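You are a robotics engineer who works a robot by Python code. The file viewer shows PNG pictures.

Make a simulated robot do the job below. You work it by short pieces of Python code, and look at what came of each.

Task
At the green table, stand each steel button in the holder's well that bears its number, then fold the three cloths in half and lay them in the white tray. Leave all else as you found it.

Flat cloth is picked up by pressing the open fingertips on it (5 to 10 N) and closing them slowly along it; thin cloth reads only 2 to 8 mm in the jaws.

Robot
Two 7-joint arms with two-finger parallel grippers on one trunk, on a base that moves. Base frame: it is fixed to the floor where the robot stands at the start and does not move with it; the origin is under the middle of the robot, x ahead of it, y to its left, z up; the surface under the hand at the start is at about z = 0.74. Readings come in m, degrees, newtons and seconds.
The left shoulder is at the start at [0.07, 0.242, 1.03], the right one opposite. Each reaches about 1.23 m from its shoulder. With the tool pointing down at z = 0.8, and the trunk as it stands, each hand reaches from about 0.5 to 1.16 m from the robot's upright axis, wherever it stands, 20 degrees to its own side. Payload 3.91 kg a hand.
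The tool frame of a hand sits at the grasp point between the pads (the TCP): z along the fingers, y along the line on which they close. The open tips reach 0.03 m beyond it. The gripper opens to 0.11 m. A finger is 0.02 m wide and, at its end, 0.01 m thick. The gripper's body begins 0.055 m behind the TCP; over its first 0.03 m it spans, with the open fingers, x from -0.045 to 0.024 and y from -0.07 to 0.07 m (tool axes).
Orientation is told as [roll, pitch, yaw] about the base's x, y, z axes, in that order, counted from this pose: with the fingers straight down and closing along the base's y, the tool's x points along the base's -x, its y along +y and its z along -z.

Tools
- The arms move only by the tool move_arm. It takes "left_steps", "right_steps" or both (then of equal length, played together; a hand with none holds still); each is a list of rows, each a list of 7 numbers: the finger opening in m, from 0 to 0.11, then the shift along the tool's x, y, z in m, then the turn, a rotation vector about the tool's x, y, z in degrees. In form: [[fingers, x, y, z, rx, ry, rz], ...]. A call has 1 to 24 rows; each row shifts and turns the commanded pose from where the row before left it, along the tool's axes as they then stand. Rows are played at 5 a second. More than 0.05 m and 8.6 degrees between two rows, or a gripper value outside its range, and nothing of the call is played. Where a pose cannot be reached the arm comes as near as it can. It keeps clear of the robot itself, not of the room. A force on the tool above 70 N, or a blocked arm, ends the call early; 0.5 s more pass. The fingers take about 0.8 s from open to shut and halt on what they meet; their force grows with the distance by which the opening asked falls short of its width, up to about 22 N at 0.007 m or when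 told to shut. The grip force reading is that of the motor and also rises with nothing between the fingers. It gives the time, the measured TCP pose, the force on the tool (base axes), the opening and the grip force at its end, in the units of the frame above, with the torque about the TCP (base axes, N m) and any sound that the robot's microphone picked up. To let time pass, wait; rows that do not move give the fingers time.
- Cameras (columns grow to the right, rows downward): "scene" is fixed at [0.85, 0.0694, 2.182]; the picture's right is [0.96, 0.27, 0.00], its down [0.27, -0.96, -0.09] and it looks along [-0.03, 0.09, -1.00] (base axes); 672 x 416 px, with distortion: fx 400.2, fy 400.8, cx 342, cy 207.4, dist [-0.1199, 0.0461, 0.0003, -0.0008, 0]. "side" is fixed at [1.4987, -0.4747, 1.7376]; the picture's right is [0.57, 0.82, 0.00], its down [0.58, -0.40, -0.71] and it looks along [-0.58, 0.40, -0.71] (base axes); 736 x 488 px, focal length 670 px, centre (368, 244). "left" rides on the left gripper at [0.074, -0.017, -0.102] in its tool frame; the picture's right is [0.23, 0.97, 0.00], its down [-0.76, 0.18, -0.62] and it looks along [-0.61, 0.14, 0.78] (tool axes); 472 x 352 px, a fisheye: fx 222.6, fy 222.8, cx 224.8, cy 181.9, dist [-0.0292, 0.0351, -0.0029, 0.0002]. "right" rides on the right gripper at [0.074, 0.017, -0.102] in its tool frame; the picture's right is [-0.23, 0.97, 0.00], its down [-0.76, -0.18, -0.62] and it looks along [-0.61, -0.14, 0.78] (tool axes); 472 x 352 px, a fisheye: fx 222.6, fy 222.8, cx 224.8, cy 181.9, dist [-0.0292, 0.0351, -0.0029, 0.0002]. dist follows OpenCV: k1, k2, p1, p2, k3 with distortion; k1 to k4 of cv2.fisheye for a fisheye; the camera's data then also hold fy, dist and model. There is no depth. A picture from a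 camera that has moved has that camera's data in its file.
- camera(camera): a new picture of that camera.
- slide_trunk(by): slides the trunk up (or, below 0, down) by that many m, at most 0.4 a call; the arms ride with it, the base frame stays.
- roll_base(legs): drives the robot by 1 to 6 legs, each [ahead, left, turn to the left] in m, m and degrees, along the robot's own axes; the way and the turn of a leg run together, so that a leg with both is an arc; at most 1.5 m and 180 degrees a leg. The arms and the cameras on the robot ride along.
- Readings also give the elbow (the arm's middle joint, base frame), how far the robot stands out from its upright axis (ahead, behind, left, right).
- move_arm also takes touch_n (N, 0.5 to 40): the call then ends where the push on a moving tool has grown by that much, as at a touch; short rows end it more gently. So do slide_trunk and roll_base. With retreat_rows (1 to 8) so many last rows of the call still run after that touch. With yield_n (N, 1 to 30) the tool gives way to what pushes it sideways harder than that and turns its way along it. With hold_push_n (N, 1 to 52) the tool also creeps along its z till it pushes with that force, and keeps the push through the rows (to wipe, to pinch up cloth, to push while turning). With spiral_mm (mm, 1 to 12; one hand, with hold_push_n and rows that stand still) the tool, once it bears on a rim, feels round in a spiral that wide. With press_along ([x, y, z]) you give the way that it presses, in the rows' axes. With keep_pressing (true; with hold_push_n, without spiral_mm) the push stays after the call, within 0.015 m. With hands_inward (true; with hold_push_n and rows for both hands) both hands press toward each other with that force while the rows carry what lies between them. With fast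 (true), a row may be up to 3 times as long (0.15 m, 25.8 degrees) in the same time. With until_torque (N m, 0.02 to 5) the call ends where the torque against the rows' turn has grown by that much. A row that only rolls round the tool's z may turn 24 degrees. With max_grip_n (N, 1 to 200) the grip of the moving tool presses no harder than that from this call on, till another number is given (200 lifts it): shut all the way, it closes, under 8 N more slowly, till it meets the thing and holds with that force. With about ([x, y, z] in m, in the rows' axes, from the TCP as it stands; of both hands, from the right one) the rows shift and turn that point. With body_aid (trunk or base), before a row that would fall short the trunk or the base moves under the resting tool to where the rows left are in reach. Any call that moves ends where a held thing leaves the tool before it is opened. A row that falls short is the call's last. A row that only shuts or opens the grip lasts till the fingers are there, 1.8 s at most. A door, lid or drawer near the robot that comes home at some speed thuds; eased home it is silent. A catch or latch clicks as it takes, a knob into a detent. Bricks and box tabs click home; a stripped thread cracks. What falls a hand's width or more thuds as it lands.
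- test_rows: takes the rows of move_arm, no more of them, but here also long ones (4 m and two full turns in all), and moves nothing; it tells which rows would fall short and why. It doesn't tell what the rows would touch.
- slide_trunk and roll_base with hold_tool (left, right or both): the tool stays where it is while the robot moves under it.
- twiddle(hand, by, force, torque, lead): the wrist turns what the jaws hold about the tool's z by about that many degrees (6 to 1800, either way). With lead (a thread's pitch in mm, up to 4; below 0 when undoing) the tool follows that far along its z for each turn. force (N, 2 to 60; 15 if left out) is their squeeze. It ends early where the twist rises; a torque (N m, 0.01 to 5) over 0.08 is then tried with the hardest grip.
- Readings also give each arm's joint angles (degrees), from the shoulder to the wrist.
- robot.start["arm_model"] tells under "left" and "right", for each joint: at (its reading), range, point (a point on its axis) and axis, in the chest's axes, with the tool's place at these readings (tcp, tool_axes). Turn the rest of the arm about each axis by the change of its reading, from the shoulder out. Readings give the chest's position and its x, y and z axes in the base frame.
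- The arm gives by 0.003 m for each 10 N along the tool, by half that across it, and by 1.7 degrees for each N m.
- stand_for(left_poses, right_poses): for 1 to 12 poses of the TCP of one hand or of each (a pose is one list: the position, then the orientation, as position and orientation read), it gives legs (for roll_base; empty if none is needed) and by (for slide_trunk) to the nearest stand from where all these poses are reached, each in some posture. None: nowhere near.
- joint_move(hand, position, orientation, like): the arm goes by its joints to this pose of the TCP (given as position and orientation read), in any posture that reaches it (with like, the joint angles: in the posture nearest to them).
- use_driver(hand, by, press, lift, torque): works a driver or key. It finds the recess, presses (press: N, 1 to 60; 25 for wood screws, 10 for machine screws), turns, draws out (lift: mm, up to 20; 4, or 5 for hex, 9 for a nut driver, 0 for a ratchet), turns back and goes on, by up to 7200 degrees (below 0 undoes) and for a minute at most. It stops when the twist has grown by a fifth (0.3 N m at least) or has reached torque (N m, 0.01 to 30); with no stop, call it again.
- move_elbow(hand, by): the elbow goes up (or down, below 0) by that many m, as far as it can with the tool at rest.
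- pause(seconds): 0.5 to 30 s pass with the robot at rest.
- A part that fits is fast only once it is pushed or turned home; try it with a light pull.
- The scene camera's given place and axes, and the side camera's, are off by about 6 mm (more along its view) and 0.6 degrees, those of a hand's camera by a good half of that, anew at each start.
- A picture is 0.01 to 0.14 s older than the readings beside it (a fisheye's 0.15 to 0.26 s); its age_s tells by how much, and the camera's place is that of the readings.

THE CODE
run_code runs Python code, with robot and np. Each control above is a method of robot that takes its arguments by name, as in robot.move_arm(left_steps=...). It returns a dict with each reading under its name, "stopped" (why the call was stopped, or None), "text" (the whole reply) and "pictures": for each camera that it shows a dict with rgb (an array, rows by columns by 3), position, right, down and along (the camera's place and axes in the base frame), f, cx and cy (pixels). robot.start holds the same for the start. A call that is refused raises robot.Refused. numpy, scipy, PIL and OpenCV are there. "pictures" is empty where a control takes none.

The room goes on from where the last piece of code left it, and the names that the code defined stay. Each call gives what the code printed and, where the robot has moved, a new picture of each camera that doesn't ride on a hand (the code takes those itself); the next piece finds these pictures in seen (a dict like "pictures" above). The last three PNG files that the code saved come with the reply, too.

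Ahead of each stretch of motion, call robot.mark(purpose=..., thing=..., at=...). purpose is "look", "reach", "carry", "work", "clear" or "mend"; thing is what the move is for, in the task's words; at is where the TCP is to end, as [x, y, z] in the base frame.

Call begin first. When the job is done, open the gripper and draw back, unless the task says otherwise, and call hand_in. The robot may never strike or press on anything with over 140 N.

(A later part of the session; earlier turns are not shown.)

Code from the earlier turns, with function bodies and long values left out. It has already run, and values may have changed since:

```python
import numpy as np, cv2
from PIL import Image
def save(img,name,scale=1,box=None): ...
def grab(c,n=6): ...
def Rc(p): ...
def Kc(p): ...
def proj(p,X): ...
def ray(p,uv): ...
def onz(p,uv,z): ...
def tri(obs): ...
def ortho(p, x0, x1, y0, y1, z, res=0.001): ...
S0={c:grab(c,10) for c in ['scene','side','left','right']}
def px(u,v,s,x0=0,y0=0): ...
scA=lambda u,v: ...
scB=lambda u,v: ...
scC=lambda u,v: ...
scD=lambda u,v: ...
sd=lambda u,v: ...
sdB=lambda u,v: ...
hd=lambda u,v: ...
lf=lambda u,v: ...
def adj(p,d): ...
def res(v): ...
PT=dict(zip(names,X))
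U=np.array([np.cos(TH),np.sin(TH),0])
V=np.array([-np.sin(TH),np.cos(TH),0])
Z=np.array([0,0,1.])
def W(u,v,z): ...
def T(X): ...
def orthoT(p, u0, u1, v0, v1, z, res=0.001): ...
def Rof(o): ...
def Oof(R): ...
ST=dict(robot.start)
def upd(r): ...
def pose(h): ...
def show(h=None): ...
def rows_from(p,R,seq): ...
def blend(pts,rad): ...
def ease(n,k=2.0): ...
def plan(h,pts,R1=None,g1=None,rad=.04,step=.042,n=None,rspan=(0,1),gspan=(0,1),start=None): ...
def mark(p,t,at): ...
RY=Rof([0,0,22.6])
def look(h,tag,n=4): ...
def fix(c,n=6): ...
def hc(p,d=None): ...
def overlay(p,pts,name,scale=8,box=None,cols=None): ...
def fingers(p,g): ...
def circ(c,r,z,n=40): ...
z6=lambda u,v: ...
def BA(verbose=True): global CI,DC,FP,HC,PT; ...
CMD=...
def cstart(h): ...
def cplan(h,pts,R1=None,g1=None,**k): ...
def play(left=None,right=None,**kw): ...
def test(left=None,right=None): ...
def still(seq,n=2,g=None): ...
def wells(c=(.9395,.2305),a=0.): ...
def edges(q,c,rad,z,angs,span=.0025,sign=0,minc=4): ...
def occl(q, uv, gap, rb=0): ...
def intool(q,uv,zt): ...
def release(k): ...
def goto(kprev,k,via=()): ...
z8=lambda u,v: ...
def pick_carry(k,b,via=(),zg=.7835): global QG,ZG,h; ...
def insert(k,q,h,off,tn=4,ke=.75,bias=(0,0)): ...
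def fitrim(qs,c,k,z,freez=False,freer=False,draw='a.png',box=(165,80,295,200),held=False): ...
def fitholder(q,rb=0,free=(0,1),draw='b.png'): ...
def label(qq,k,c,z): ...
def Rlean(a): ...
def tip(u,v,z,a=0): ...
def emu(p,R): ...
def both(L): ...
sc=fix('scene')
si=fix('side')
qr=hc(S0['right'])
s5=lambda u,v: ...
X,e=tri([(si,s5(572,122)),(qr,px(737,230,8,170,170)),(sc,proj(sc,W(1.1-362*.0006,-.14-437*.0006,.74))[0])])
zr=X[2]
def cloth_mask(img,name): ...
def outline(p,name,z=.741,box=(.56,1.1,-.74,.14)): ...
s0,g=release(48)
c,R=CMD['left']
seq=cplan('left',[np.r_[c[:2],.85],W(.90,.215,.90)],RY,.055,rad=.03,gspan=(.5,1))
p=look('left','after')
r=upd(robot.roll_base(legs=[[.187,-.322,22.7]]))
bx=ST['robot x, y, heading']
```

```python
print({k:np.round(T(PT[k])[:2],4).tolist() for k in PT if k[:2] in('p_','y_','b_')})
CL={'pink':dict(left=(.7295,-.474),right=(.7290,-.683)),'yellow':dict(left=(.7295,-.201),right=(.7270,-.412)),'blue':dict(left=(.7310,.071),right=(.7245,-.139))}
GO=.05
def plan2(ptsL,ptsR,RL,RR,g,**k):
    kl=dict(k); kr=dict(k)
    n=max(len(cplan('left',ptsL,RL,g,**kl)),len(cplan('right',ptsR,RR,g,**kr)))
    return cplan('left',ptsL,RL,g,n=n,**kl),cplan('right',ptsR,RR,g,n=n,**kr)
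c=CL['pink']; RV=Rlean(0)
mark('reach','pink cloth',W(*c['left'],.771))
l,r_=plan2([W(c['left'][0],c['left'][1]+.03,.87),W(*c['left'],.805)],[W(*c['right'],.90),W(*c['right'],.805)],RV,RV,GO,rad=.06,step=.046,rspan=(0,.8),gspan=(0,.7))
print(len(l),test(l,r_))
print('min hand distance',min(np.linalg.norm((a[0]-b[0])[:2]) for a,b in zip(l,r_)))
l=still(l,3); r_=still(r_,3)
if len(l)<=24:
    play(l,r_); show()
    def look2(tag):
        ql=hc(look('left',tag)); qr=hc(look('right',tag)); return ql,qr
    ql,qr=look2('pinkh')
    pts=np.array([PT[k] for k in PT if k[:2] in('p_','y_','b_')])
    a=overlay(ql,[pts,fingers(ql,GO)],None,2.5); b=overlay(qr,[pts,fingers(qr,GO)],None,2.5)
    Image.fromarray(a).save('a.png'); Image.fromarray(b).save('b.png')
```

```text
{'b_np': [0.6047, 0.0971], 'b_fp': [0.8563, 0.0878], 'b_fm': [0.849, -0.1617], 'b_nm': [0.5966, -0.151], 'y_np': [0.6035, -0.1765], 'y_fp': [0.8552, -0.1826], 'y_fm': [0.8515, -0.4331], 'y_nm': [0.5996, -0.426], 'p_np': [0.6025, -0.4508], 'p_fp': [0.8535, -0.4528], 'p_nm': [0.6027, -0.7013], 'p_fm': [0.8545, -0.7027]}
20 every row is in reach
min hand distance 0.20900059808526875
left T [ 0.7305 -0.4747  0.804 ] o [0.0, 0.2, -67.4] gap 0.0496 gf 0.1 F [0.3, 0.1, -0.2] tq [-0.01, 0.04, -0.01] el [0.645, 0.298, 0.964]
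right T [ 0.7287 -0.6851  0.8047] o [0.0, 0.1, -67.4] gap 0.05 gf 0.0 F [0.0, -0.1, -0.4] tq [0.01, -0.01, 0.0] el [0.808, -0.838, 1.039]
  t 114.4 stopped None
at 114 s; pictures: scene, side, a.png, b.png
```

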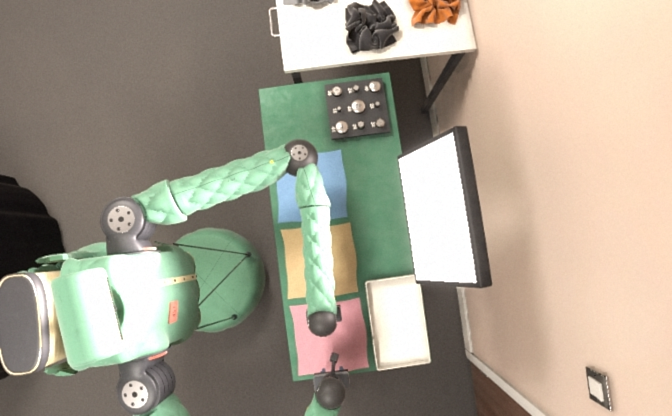

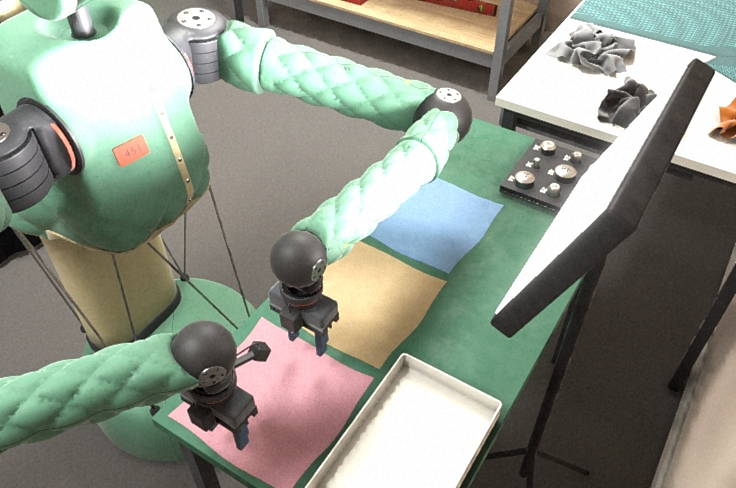

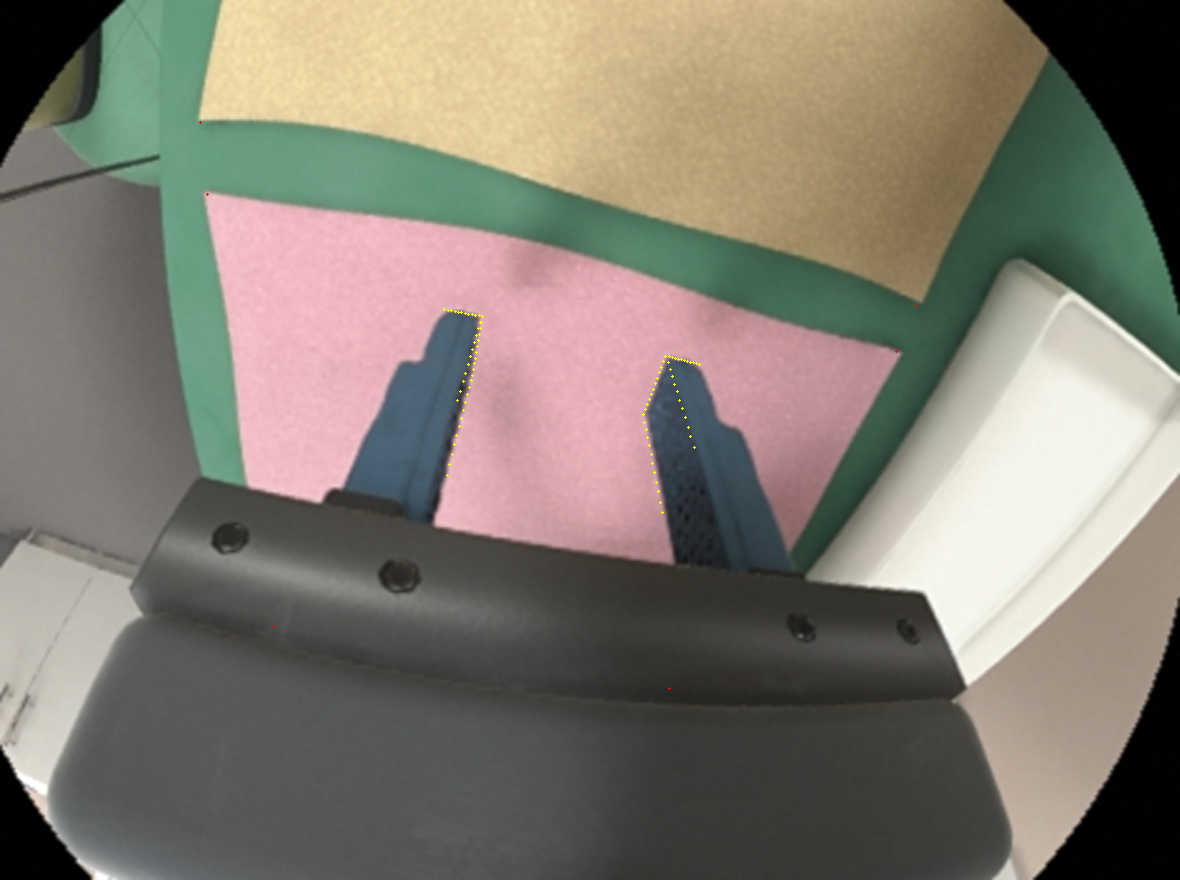

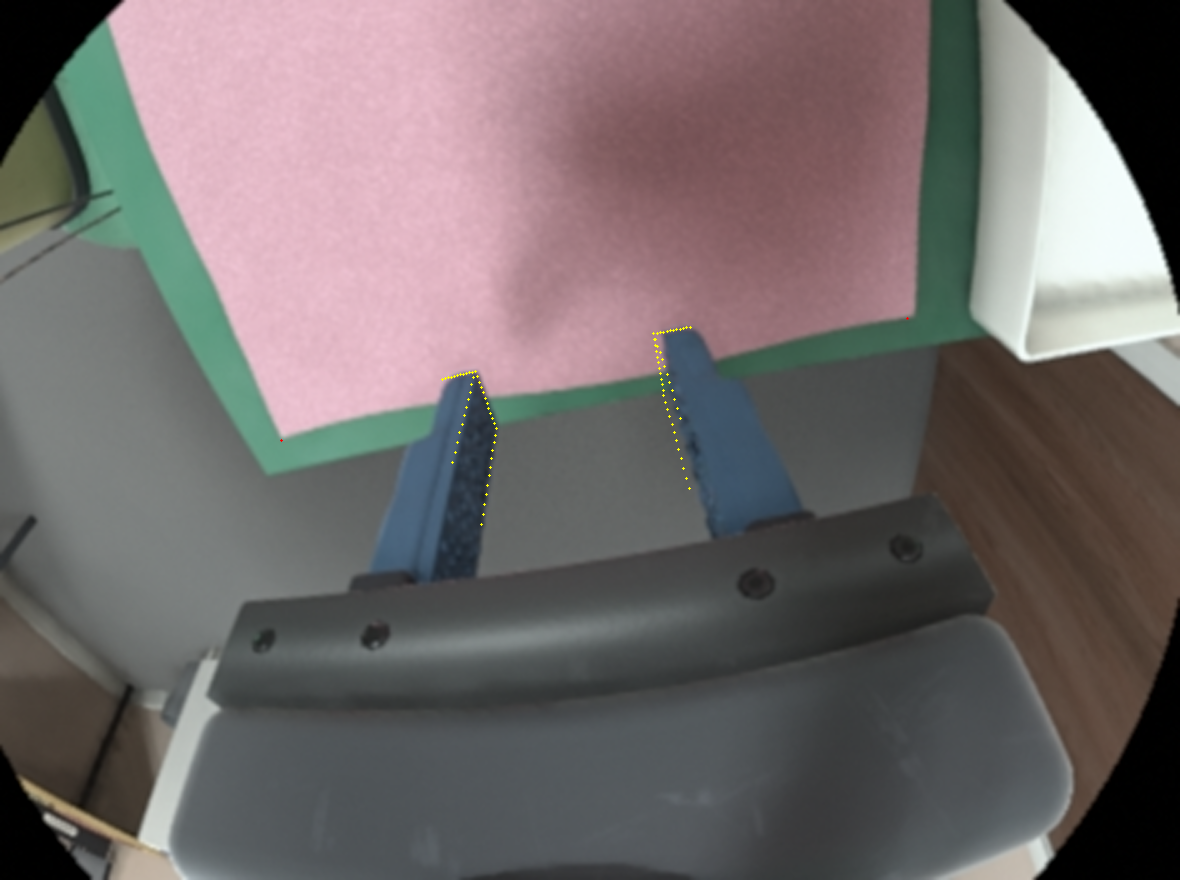

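```python
A=T(onz(ql,[hd(206,193),hd(901,351)],.741)); B=T(onz(qr,[hd(281,437),hd(916,315)],.741)); print(A.round(4),B.round(4))
def pinch(name,tl,tr,F=7):
    mark('reach',name+' cloth',W(*tl,.771))
    sq={}
    for h_,t in(('left',tl),('right',tr)):
        e=CMD[h_][0]-pose(h_)[0]
        sq[h_]=cplan(h_,[W(*t,.7745)+e*.75],RV,GO,n=3)
    play(sq['left'],sq['right']); show()
    mark('work',name+' cloth',W(*tl,.771))
    gs=[GO]*4+list(np.linspace(GO,0,11)[1:])+[0.]
    r=play([CMD['left']+(g,) for g in gs],[CMD['right']+(g,) for g in gs],hold_push_n=F); show()
    return r
ul=A[:,0].mean(); ur=B[:,0].mean(); print(ul,ur)
r=pinch('pink',(ul+.001,-.474),(ur+.001,-.683))
ql,qr=look2('pinkp')
save(ql['rgb'],'a.png',4,(60,40,400,240)); save(qr['rgb'],'b.png',4,(60,0,400,240))
```

```text
[[ 0.6029 -0.45    0.741 ]
 [ 0.855  -0.4517  0.741 ]] [[ 0.6044 -0.6995  0.741 ]
 [ 0.858  -0.7016  0.741 ]]
0.7289383813070412 0.7311760561223808
left T [ 0.73   -0.4743  0.7736] o [-0.1, 0.2, -67.5] gap 0.0496 gf 0.0 F [0.0, 0.1, -0.5] tq [-0.02, -0.01, 0.0] el [0.642, 0.297, 0.947]
right T [ 0.7325 -0.6837  0.7746] o [-0.1, 0.1, -67.4] gap 0.05 gf 0.0 F [-0.2, 0.0, -0.2] tq [0.0, -0.06, 0.01] el [0.812, -0.833, 1.032]
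  t 115.2 stopped None
left T [ 0.7297 -0.4745  0.7715] o [-0.1, 0.2, -67.4] gap 0.0053 gf 2.5 F [0.6, -1.2, 5.3] tq [-0.04, 0.0, -0.01] el [0.642, 0.297, 0.944]
right T [ 0.7322 -0.6832  0.7718] o [-0.2, 0.5, -67.4] gap 0.0093 gf 21.1 F [-1.1, 1.6, 7.4] tq [-0.01, 0.0, 0.01] el [0.812, -0.833, 1.03]
  t 125.1 stopped None
at 125 s; pictures: scene, side, a.png, b.png
```

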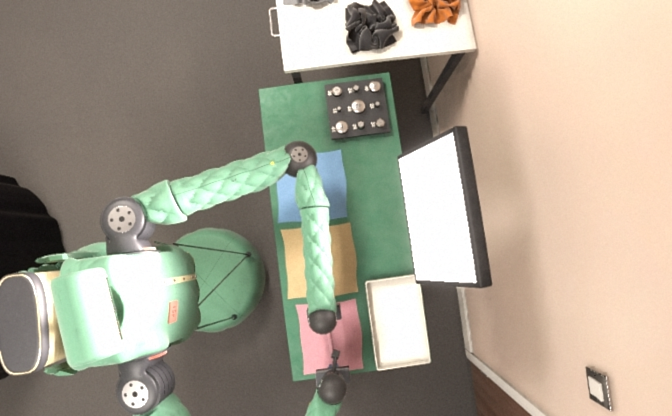

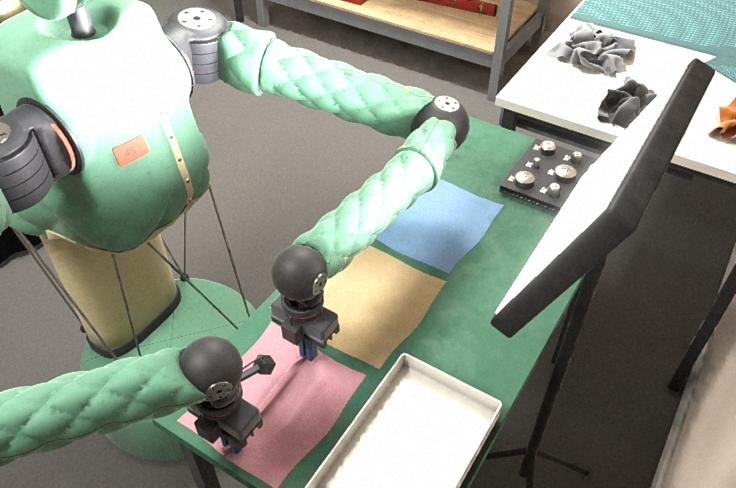

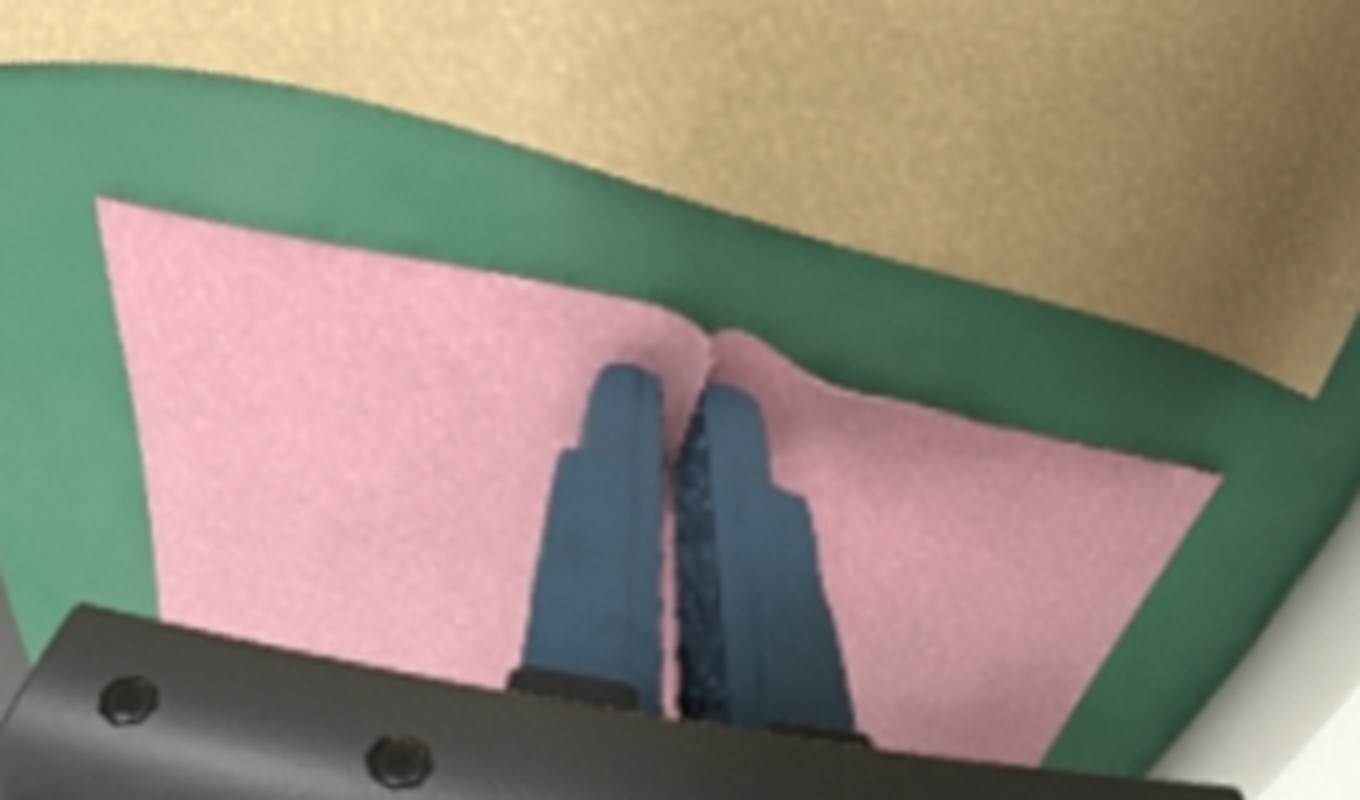

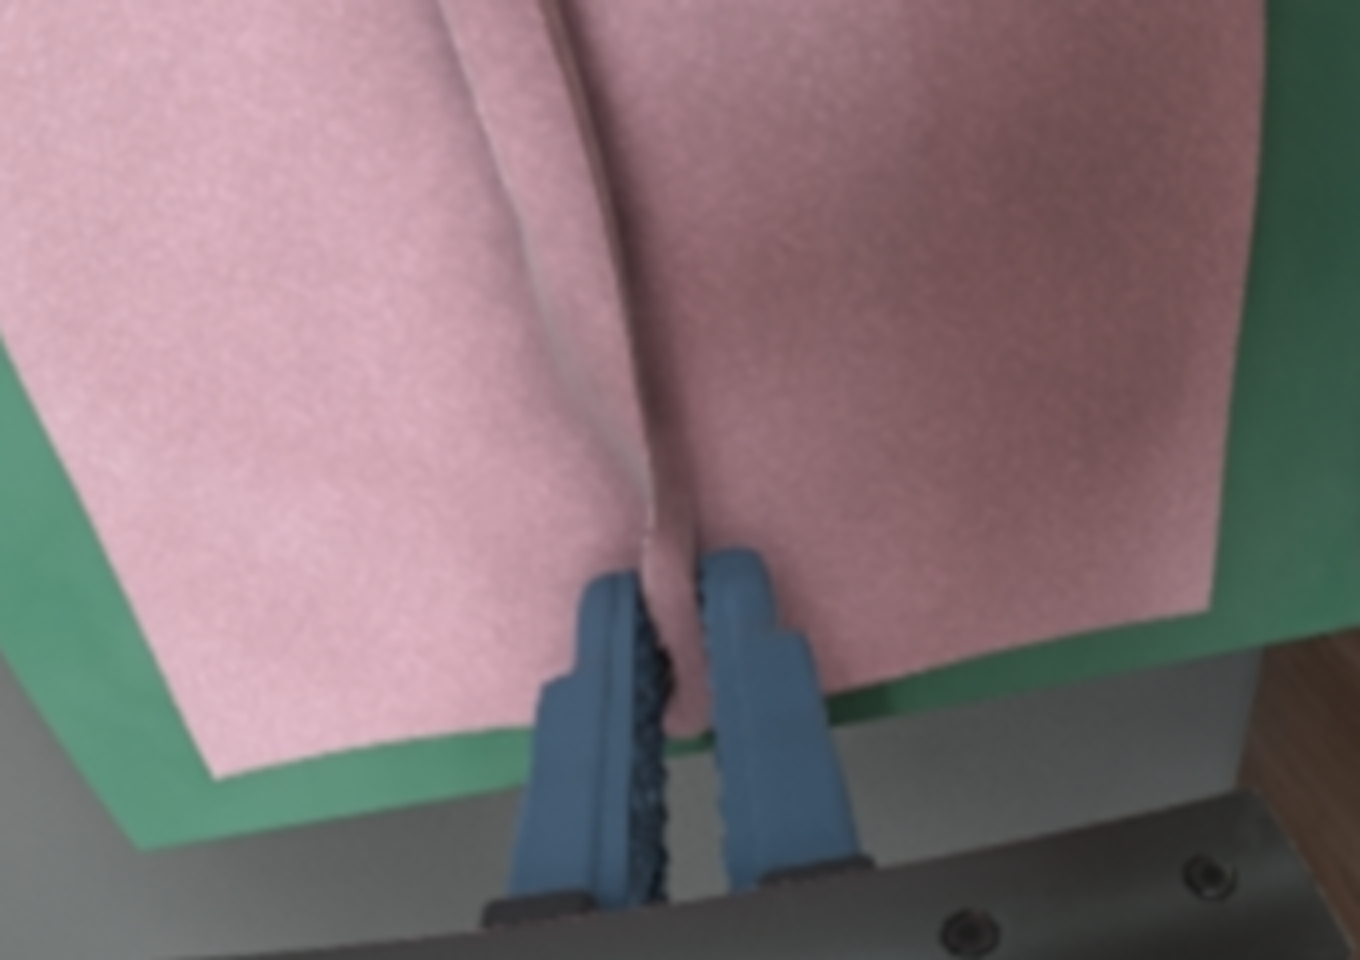

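```python
upd(robot.pause(seconds=.5)); show()
A=T(onz(ql,[px(96,197,4,60,40),px(1224,474,4,60,40)],.741)); B=T(onz(qr,[px(215,779,4,60,0),px(1211,608,4,60,0)],.741)); print(A.round(4),B.round(4),A[:,0].mean(),B[:,0].mean())
ql,qr=look2('pinkp2')
save(ql['rgb'],'a.png',4,(60,40,400,240))
```

```text
left T [ 0.7297 -0.4745  0.7715] o [-0.1, 0.2, -67.4] gap 0.0053 gf 2.8 F [0.4, -0.9, 5.8] tq [-0.01, -0.01, -0.01] el [0.642, 0.297, 0.944]
right T [ 0.7322 -0.6832  0.7718] o [-0.2, 0.4, -67.4] gap 0.0093 gf 21.0 F [-1.2, 1.5, 6.7] tq [-0.02, -0.03, 0.01] el [0.812, -0.833, 1.03]
  t 125.6 stopped None
[[ 0.6246 -0.4489  0.741 ]
 [ 0.8411 -0.4545  0.741 ]] [[ 0.6241 -0.6993  0.741 ]
 [ 0.8381 -0.7036  0.741 ]] 0.7328506405019273 0.7310724443490372
at 126 s; pictures: scene, side, a.png
```

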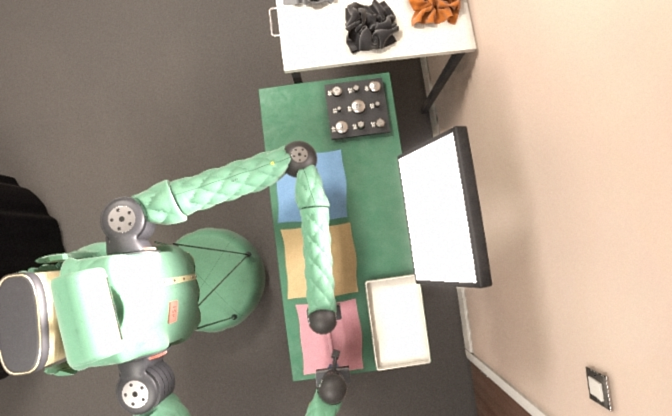

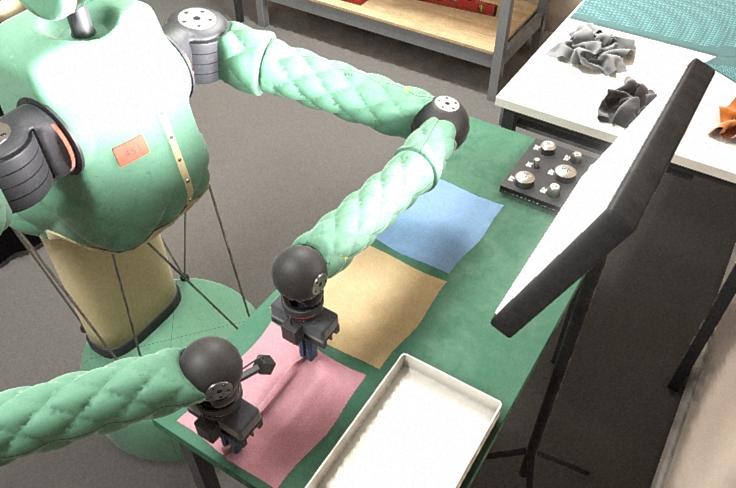

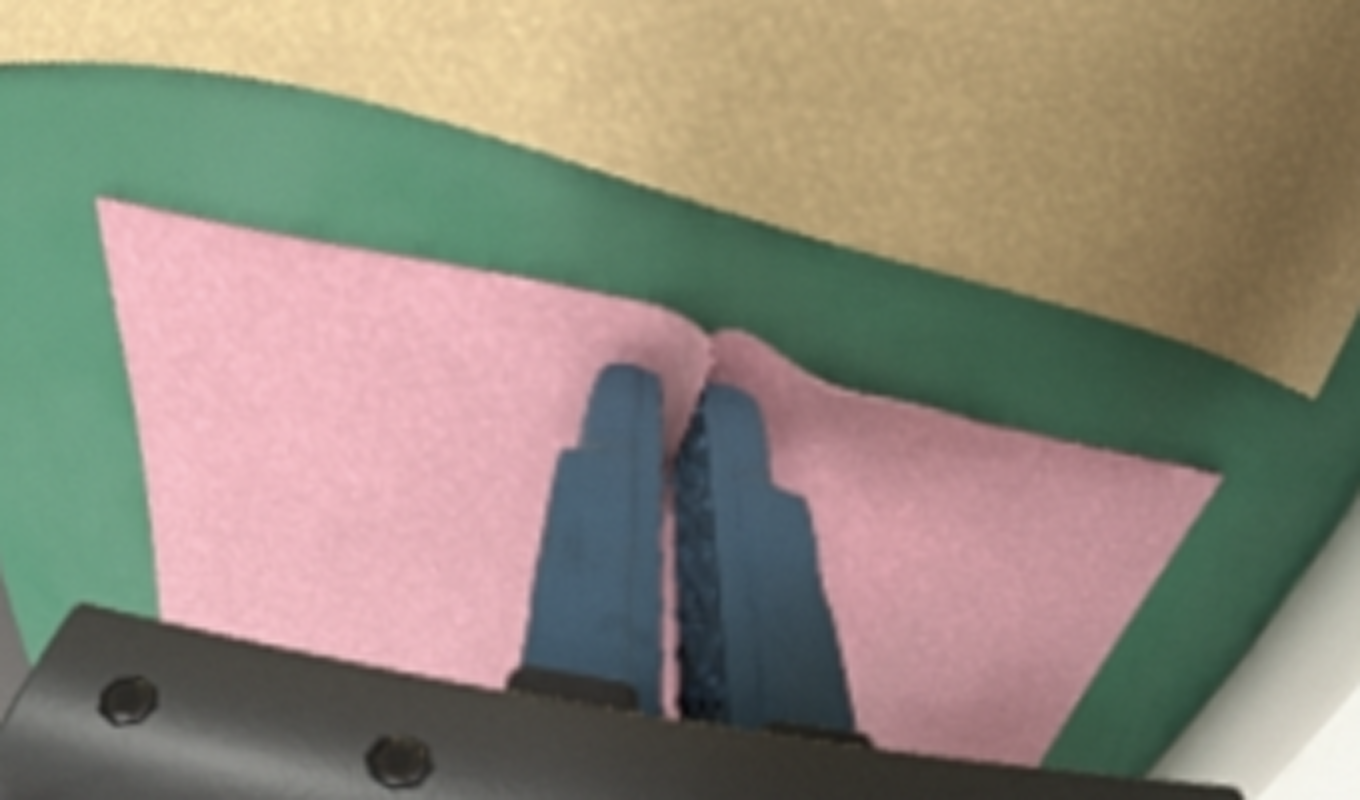

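```python
r=play([CMD['left']+(0.,)]*2,[CMD['right']+(0.,)]*2); show()
```

```text
left T [ 0.7297 -0.4745  0.7715] o [-0.1, 0.2, -67.4] gap 0.0053 gf 2.8 F [0.5, -1.0, 5.8] tq [-0.01, 0.0, -0.01] el [0.642, 0.297, 0.944]
right T [ 0.7322 -0.6832  0.7718] o [-0.2, 0.5, -67.4] gap 0.0093 gf 21.5 F [-1.2, 1.5, 6.6] tq [0.0, -0.02, 0.01] el [0.812, -0.833, 1.03]
  t 126.1 stopped None
at 126 s; pictures: scene, side
```

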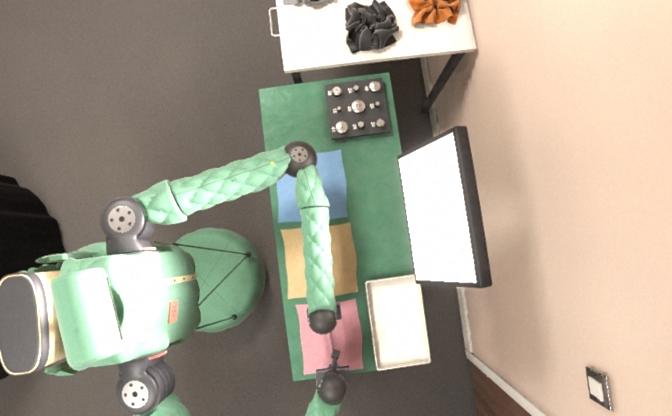

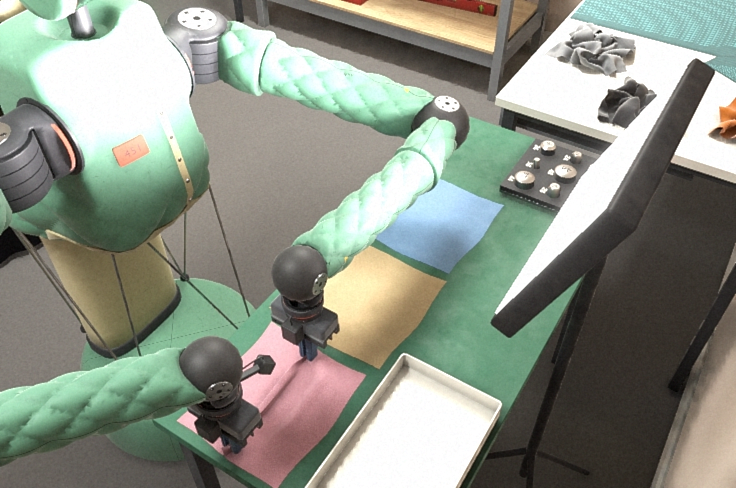

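```python
r=play([CMD['left']+(0.,)]*3,None,max_grip_n=20); show()
```

```text
left T [ 0.7297 -0.4745  0.7715] o [-0.1, 0.2, -67.4] gap 0.0053 gf 3.2 F [0.4, -1.0, 5.9] tq [-0.01, -0.01, -0.01] el [0.642, 0.297, 0.944]
right T [ 0.7322 -0.6832  0.7718] o [-0.2, 0.5, -67.4] gap 0.0093 gf 21.1 F [-1.2, 1.4, 6.5] tq [0.0, -0.02, 0.02] el [0.812, -0.833, 1.03]
  t 126.8 stopped None
at 127 s; pictures: scene, side
```

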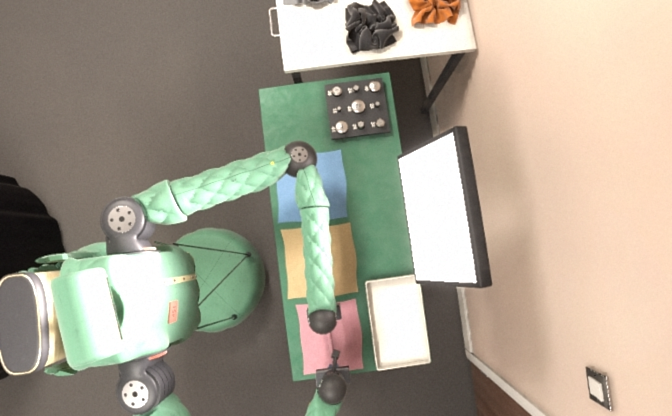

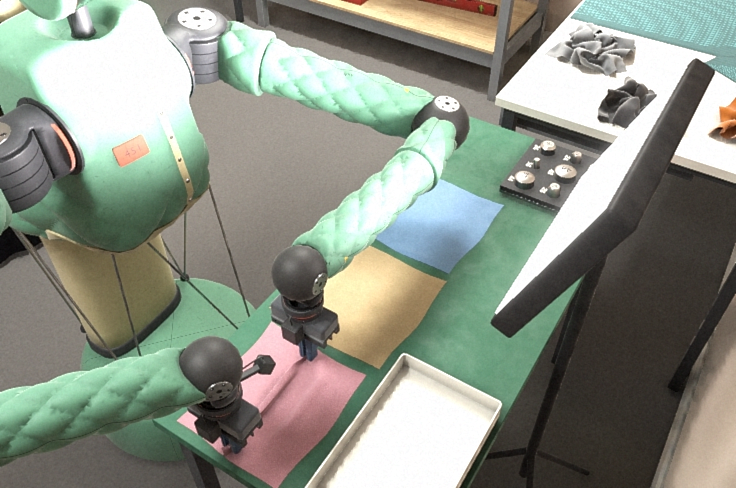

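```python
mark('mend','pink cloth',CMD['left'][0])
r=play([CMD['left']+(g,) for g in (.013,0.,0.)],None,max_grip_n=200); show()
ql,qr=look2('pinkp3')
save(ql['rgb'],'a.png',4,(60,40,400,240))
```

```text
left T [ 0.7298 -0.4744  0.7717] o [-0.4, 0.4, -67.4] gap 0.0024 gf 21.7 F [-0.4, -0.3, 1.2] tq [-0.07, 0.08, 0.02] el [0.642, 0.296, 0.944]
right T [ 0.7322 -0.6832  0.7718] o [-0.2, 0.5, -67.4] gap 0.0093 gf 21.5 F [-1.2, 1.3, 6.7] tq [0.0, -0.01, 0.01] el [0.812, -0.833, 1.03]
  t 133.8 stopped None
at 134 s; pictures: scene, side, a.png
```

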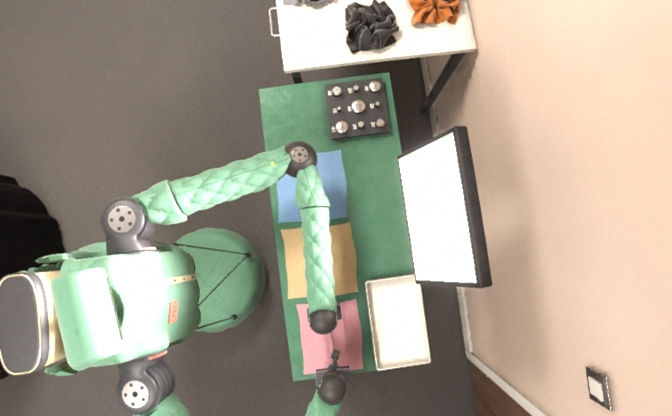

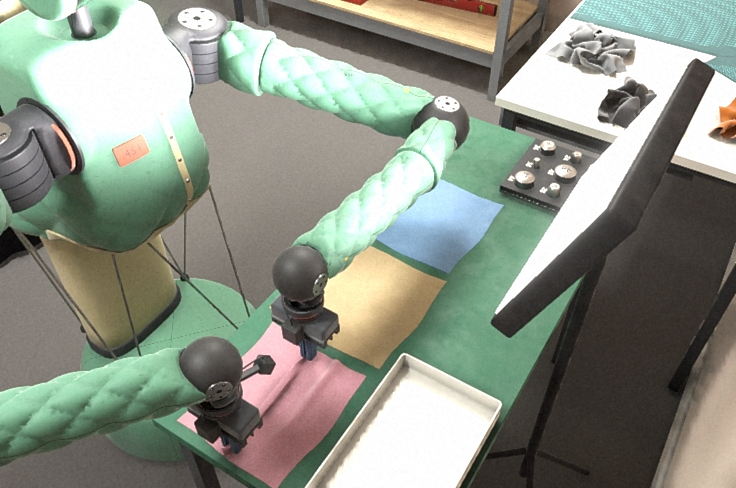

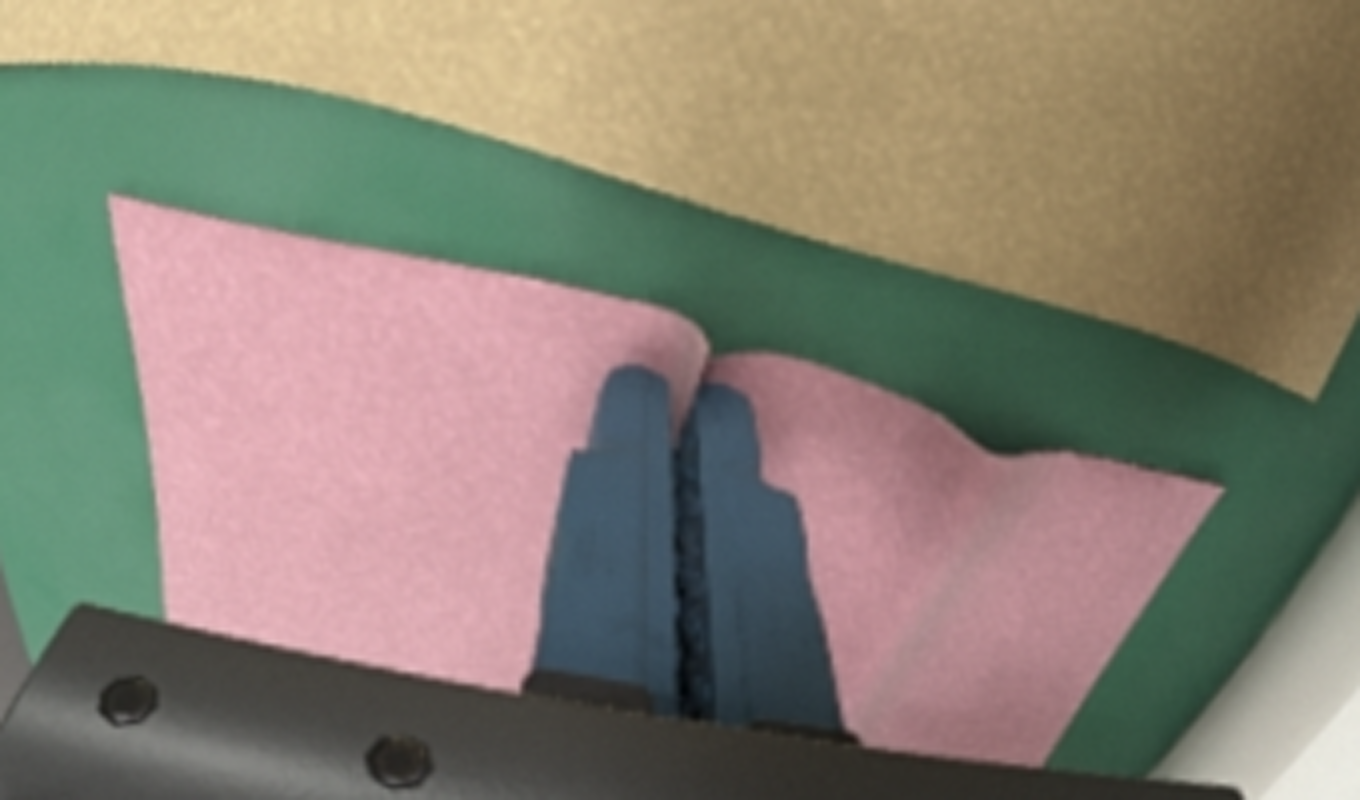

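```python
mark('work','pink cloth',W(.74,-.474,.925))
cl=T(CMD['left'][0]); cr=T(CMD['right'][0])
l,r_=plan2([W(cl[0],cl[1],.925)],[W(cl[0],cr[1],.925)],RV,RV,0.,step=.022)
print(len(l)); play(still(l,3),still(r_,3)); show()
ql,qr=look2('pinkl'); si=fix('side',3)
save(ql['rgb'],'a.png',3,(40,0,420,240)); save(qr['rgb'],'b.png',3,(40,0,420,240)); save(si['rgb'],'c.png',4,(130,200,430,488))
```

```text
9
left T [ 0.7299 -0.4743  0.9223] o [0.0, -0.1, -67.4] gap 0.0024 gf 21.7 F [0.3, 0.0, -0.5] tq [-0.02, 0.04, 0.01] el [0.653, 0.294, 1.022]
right T [ 0.73   -0.6825  0.9216] o [0.1, -0.5, -67.4] gap 0.0091 gf 19.9 F [0.0, -0.2, -0.8] tq [0.05, -0.01, 0.0] el [0.809, -0.834, 1.075]
  t 136.3 stopped None
at 138 s; pictures: scene, side, a.png, b.png, c.png
```

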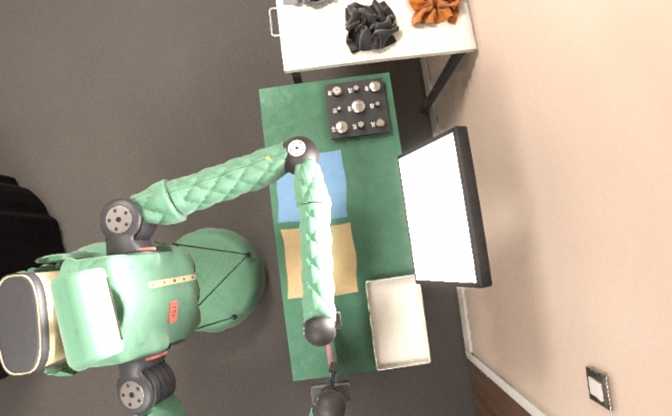

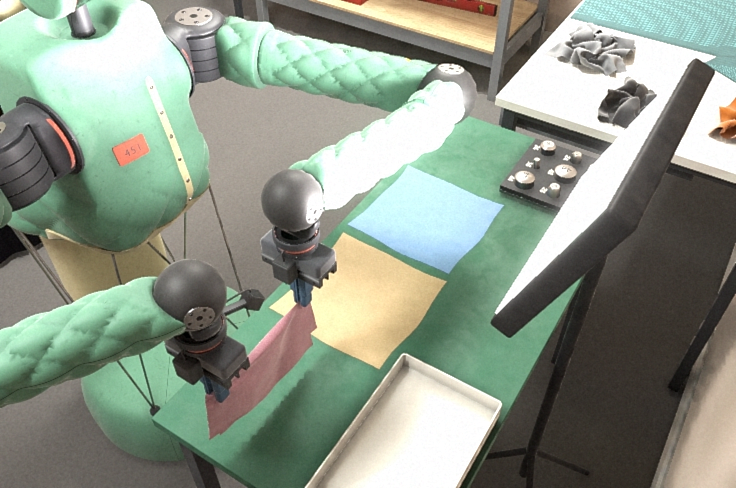

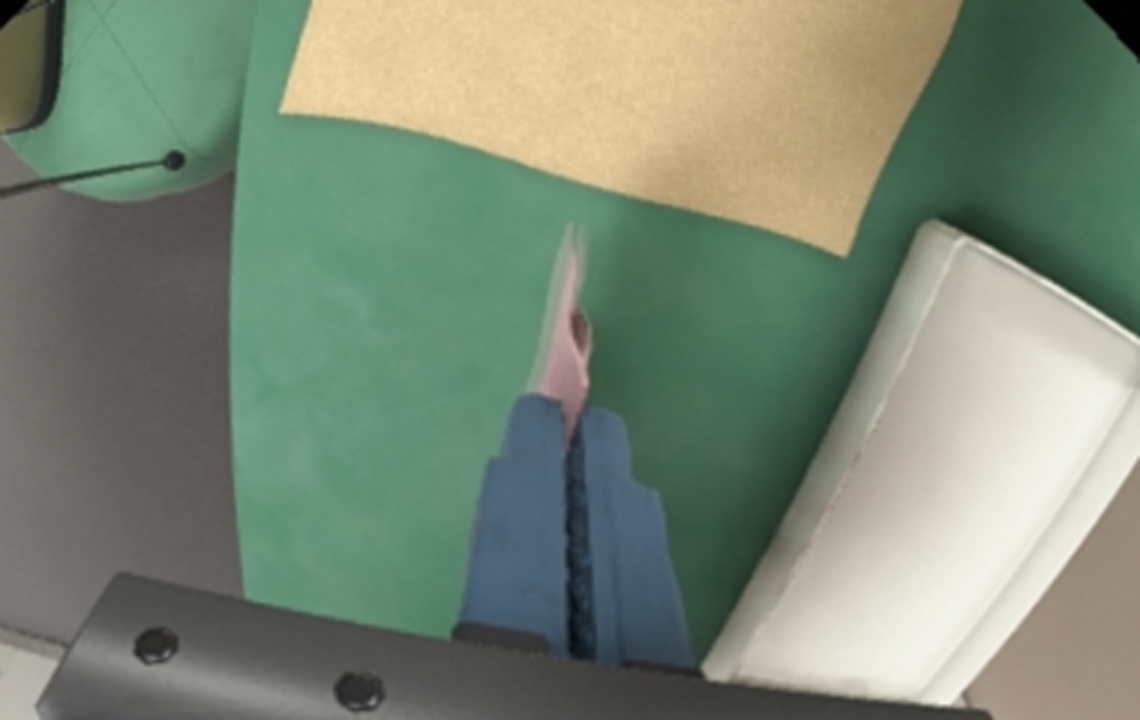

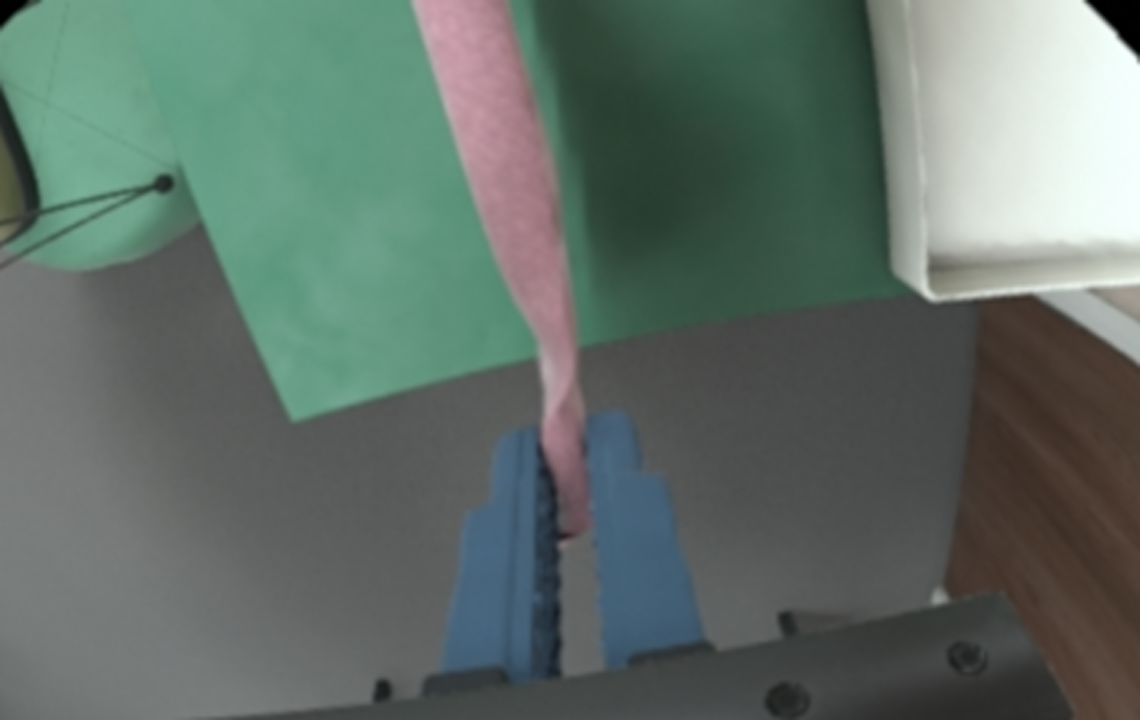

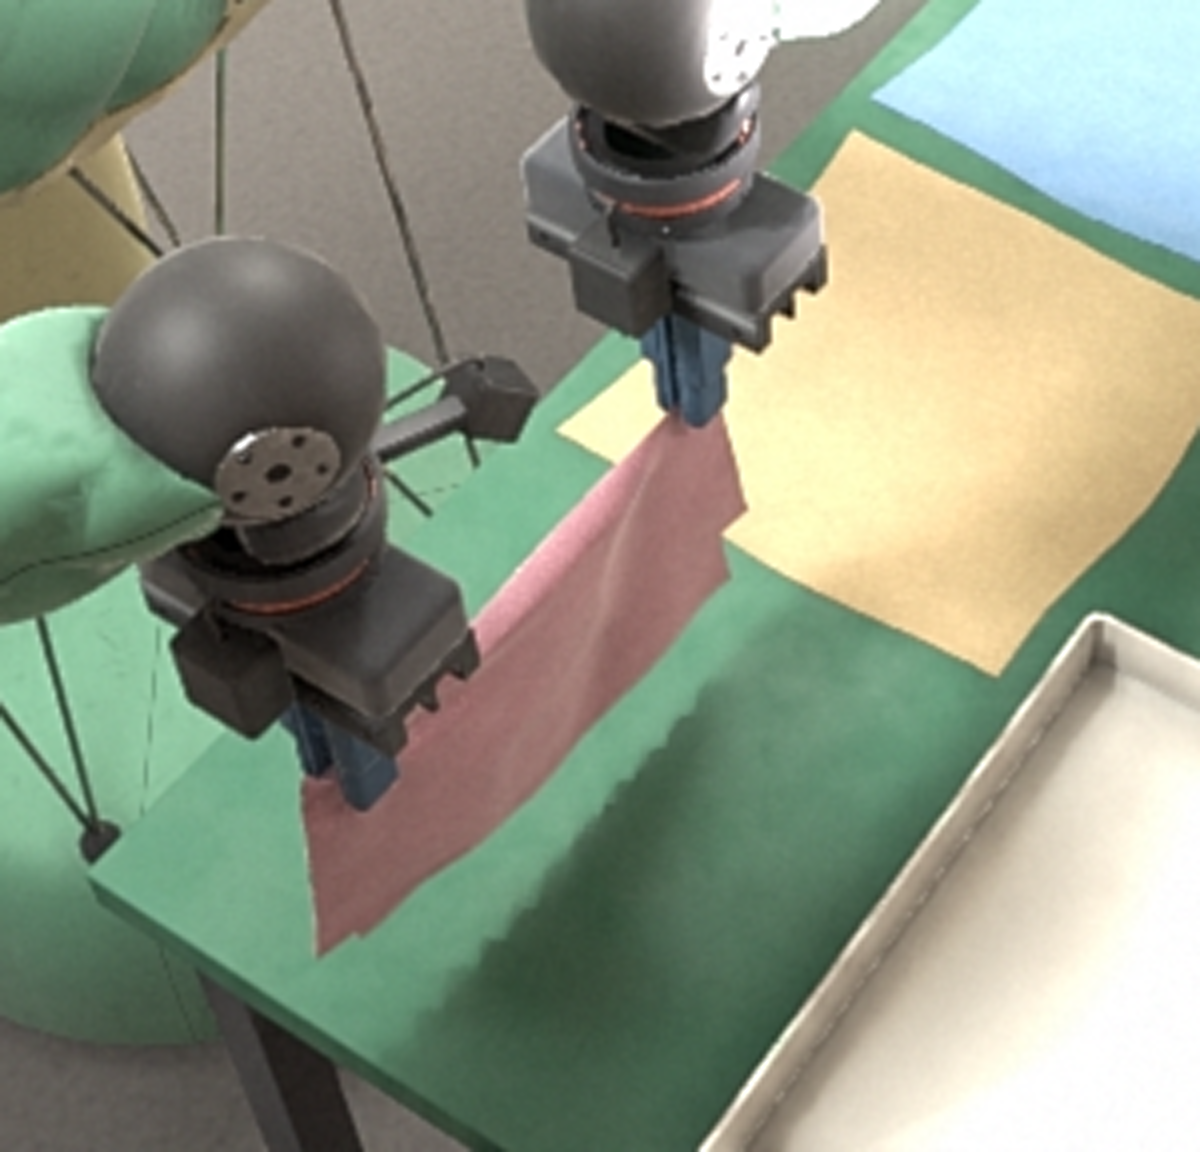

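```python
def orthoU(p,u,v0,v1,z0,z1,res=.0004):
    vs=np.arange(v0,v1,res); zs=np.arange(z1,z0,-res); Vv,Zz=np.meshgrid(vs,zs)
    uv=proj(p,u*U+Vv.ravel()[:,None]*V+Zz.ravel()[:,None]*Z)
    im=cv2.remap(p['rgb'],uv[:,0].reshape(Vv.shape).astype(np.float32),uv[:,1].reshape(Vv.shape).astype(np.float32),cv2.INTER_CUBIC)
    for z in np.arange(np.ceil(z0*50)/50,z1,.02):
        y=int((z1-z)/res); cv2.line(im,(0,y),(25,y),(255,0,0),1); cv2.putText(im,'%.2f'%z,(28,y+4),0,.4,(255,0,0),1)
    for v in np.arange(np.ceil(v0*20)/20,v1,.05):
        x=int((v-v0)/res); cv2.line(im,(x,im.shape[0]),(x,im.shape[0]-15),(255,0,0),1); cv2.putText(im,'%.2f'%v,(x-18,im.shape[0]-18),0,.4,(255,0,0),1)
    return im
ql,qr=look2('pinkl2'); si=fix('side',3)
save(orthoU(si,.73,-.76,-.38,.74,.94),'a.png'); save(ql['rgb'],'b.png',8,(180,50,280,190))
```

```text
at 138 s; pictures: a.png, b.png
```

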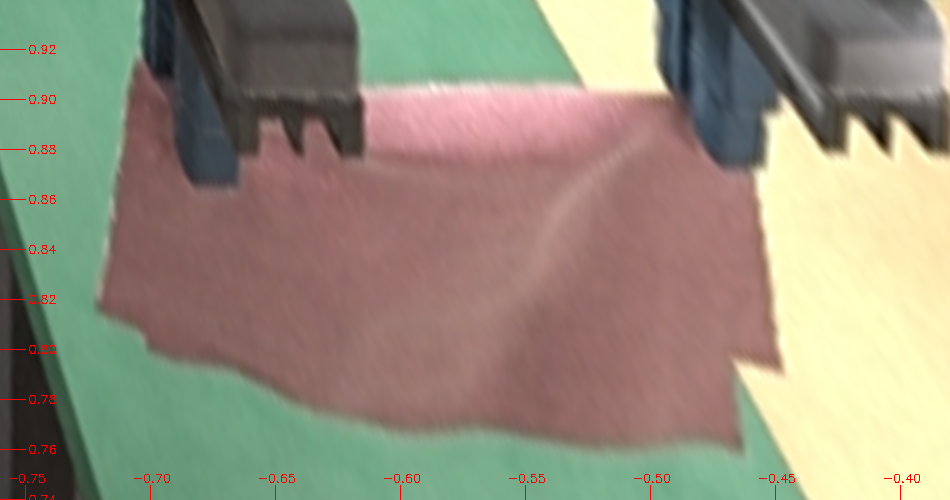

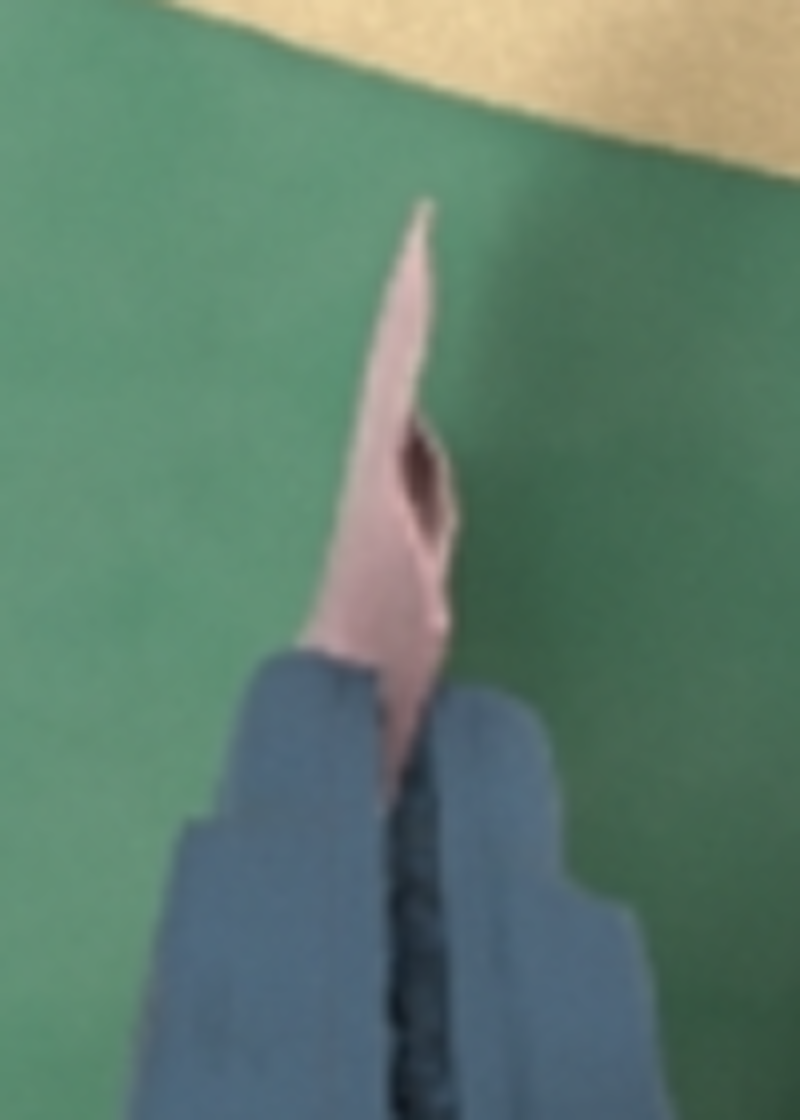

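```python
so=lambda x,y: proj(si,W(.73,-.76+x*.0004,.94-y*.0004))[0]
for nm,s in (('cornerA',so(783,374)),('cornerB',so(742,453))):
    X,e=tri([(si,s),(ql,px(428,198,8,180,50))]); print(nm,T(X).round(4),e)
def rayline(p,uv,zs): return np.array([onz(p,uv,z)[0] for z in zs])
zs=np.arange(.75,.83,.01)
overlay(ql,[rayline(si,so(783,374),zs),rayline(si,so(742,453),zs)],'a.png',8,(180,50,280,190));
print(T(rayline(si,so(783,374),zs)).round(3)); print(T(rayline(si,so(742,453),zs)).round(3))
overlay(qr,[rayline(si,so(97,312),zs),rayline(si,so(148,350),zs)],'b.png',6,(160,0,300,200));
```

```text
cornerA [ 0.7296 -0.4448  0.7881] [array([ 0.6, -0. ]), array([-0.9,  0.3])]
cornerB [ 0.7294 -0.4546  0.7489] [array([ 2.9, -0.1]), array([-3.9,  1.6])]
[[ 0.71  -0.422  0.75 ]
 [ 0.715 -0.428  0.76 ]
 [ 0.72  -0.434  0.77 ]
 [ 0.725 -0.44   0.78 ]
 [ 0.73  -0.447  0.79 ]
 [ 0.735 -0.453  0.8  ]
 [ 0.74  -0.459  0.81 ]
 [ 0.745 -0.465  0.82 ]]
[[ 0.726 -0.458  0.75 ]
 [ 0.731 -0.464  0.76 ]
 [ 0.735 -0.47   0.77 ]
 [ 0.74  -0.475  0.78 ]
 [ 0.745 -0.481  0.79 ]
 [ 0.75  -0.487  0.8  ]
 [ 0.755 -0.492  0.81 ]
 [ 0.76  -0.498  0.82 ]]
at 138 s; pictures: a.png, b.png
```

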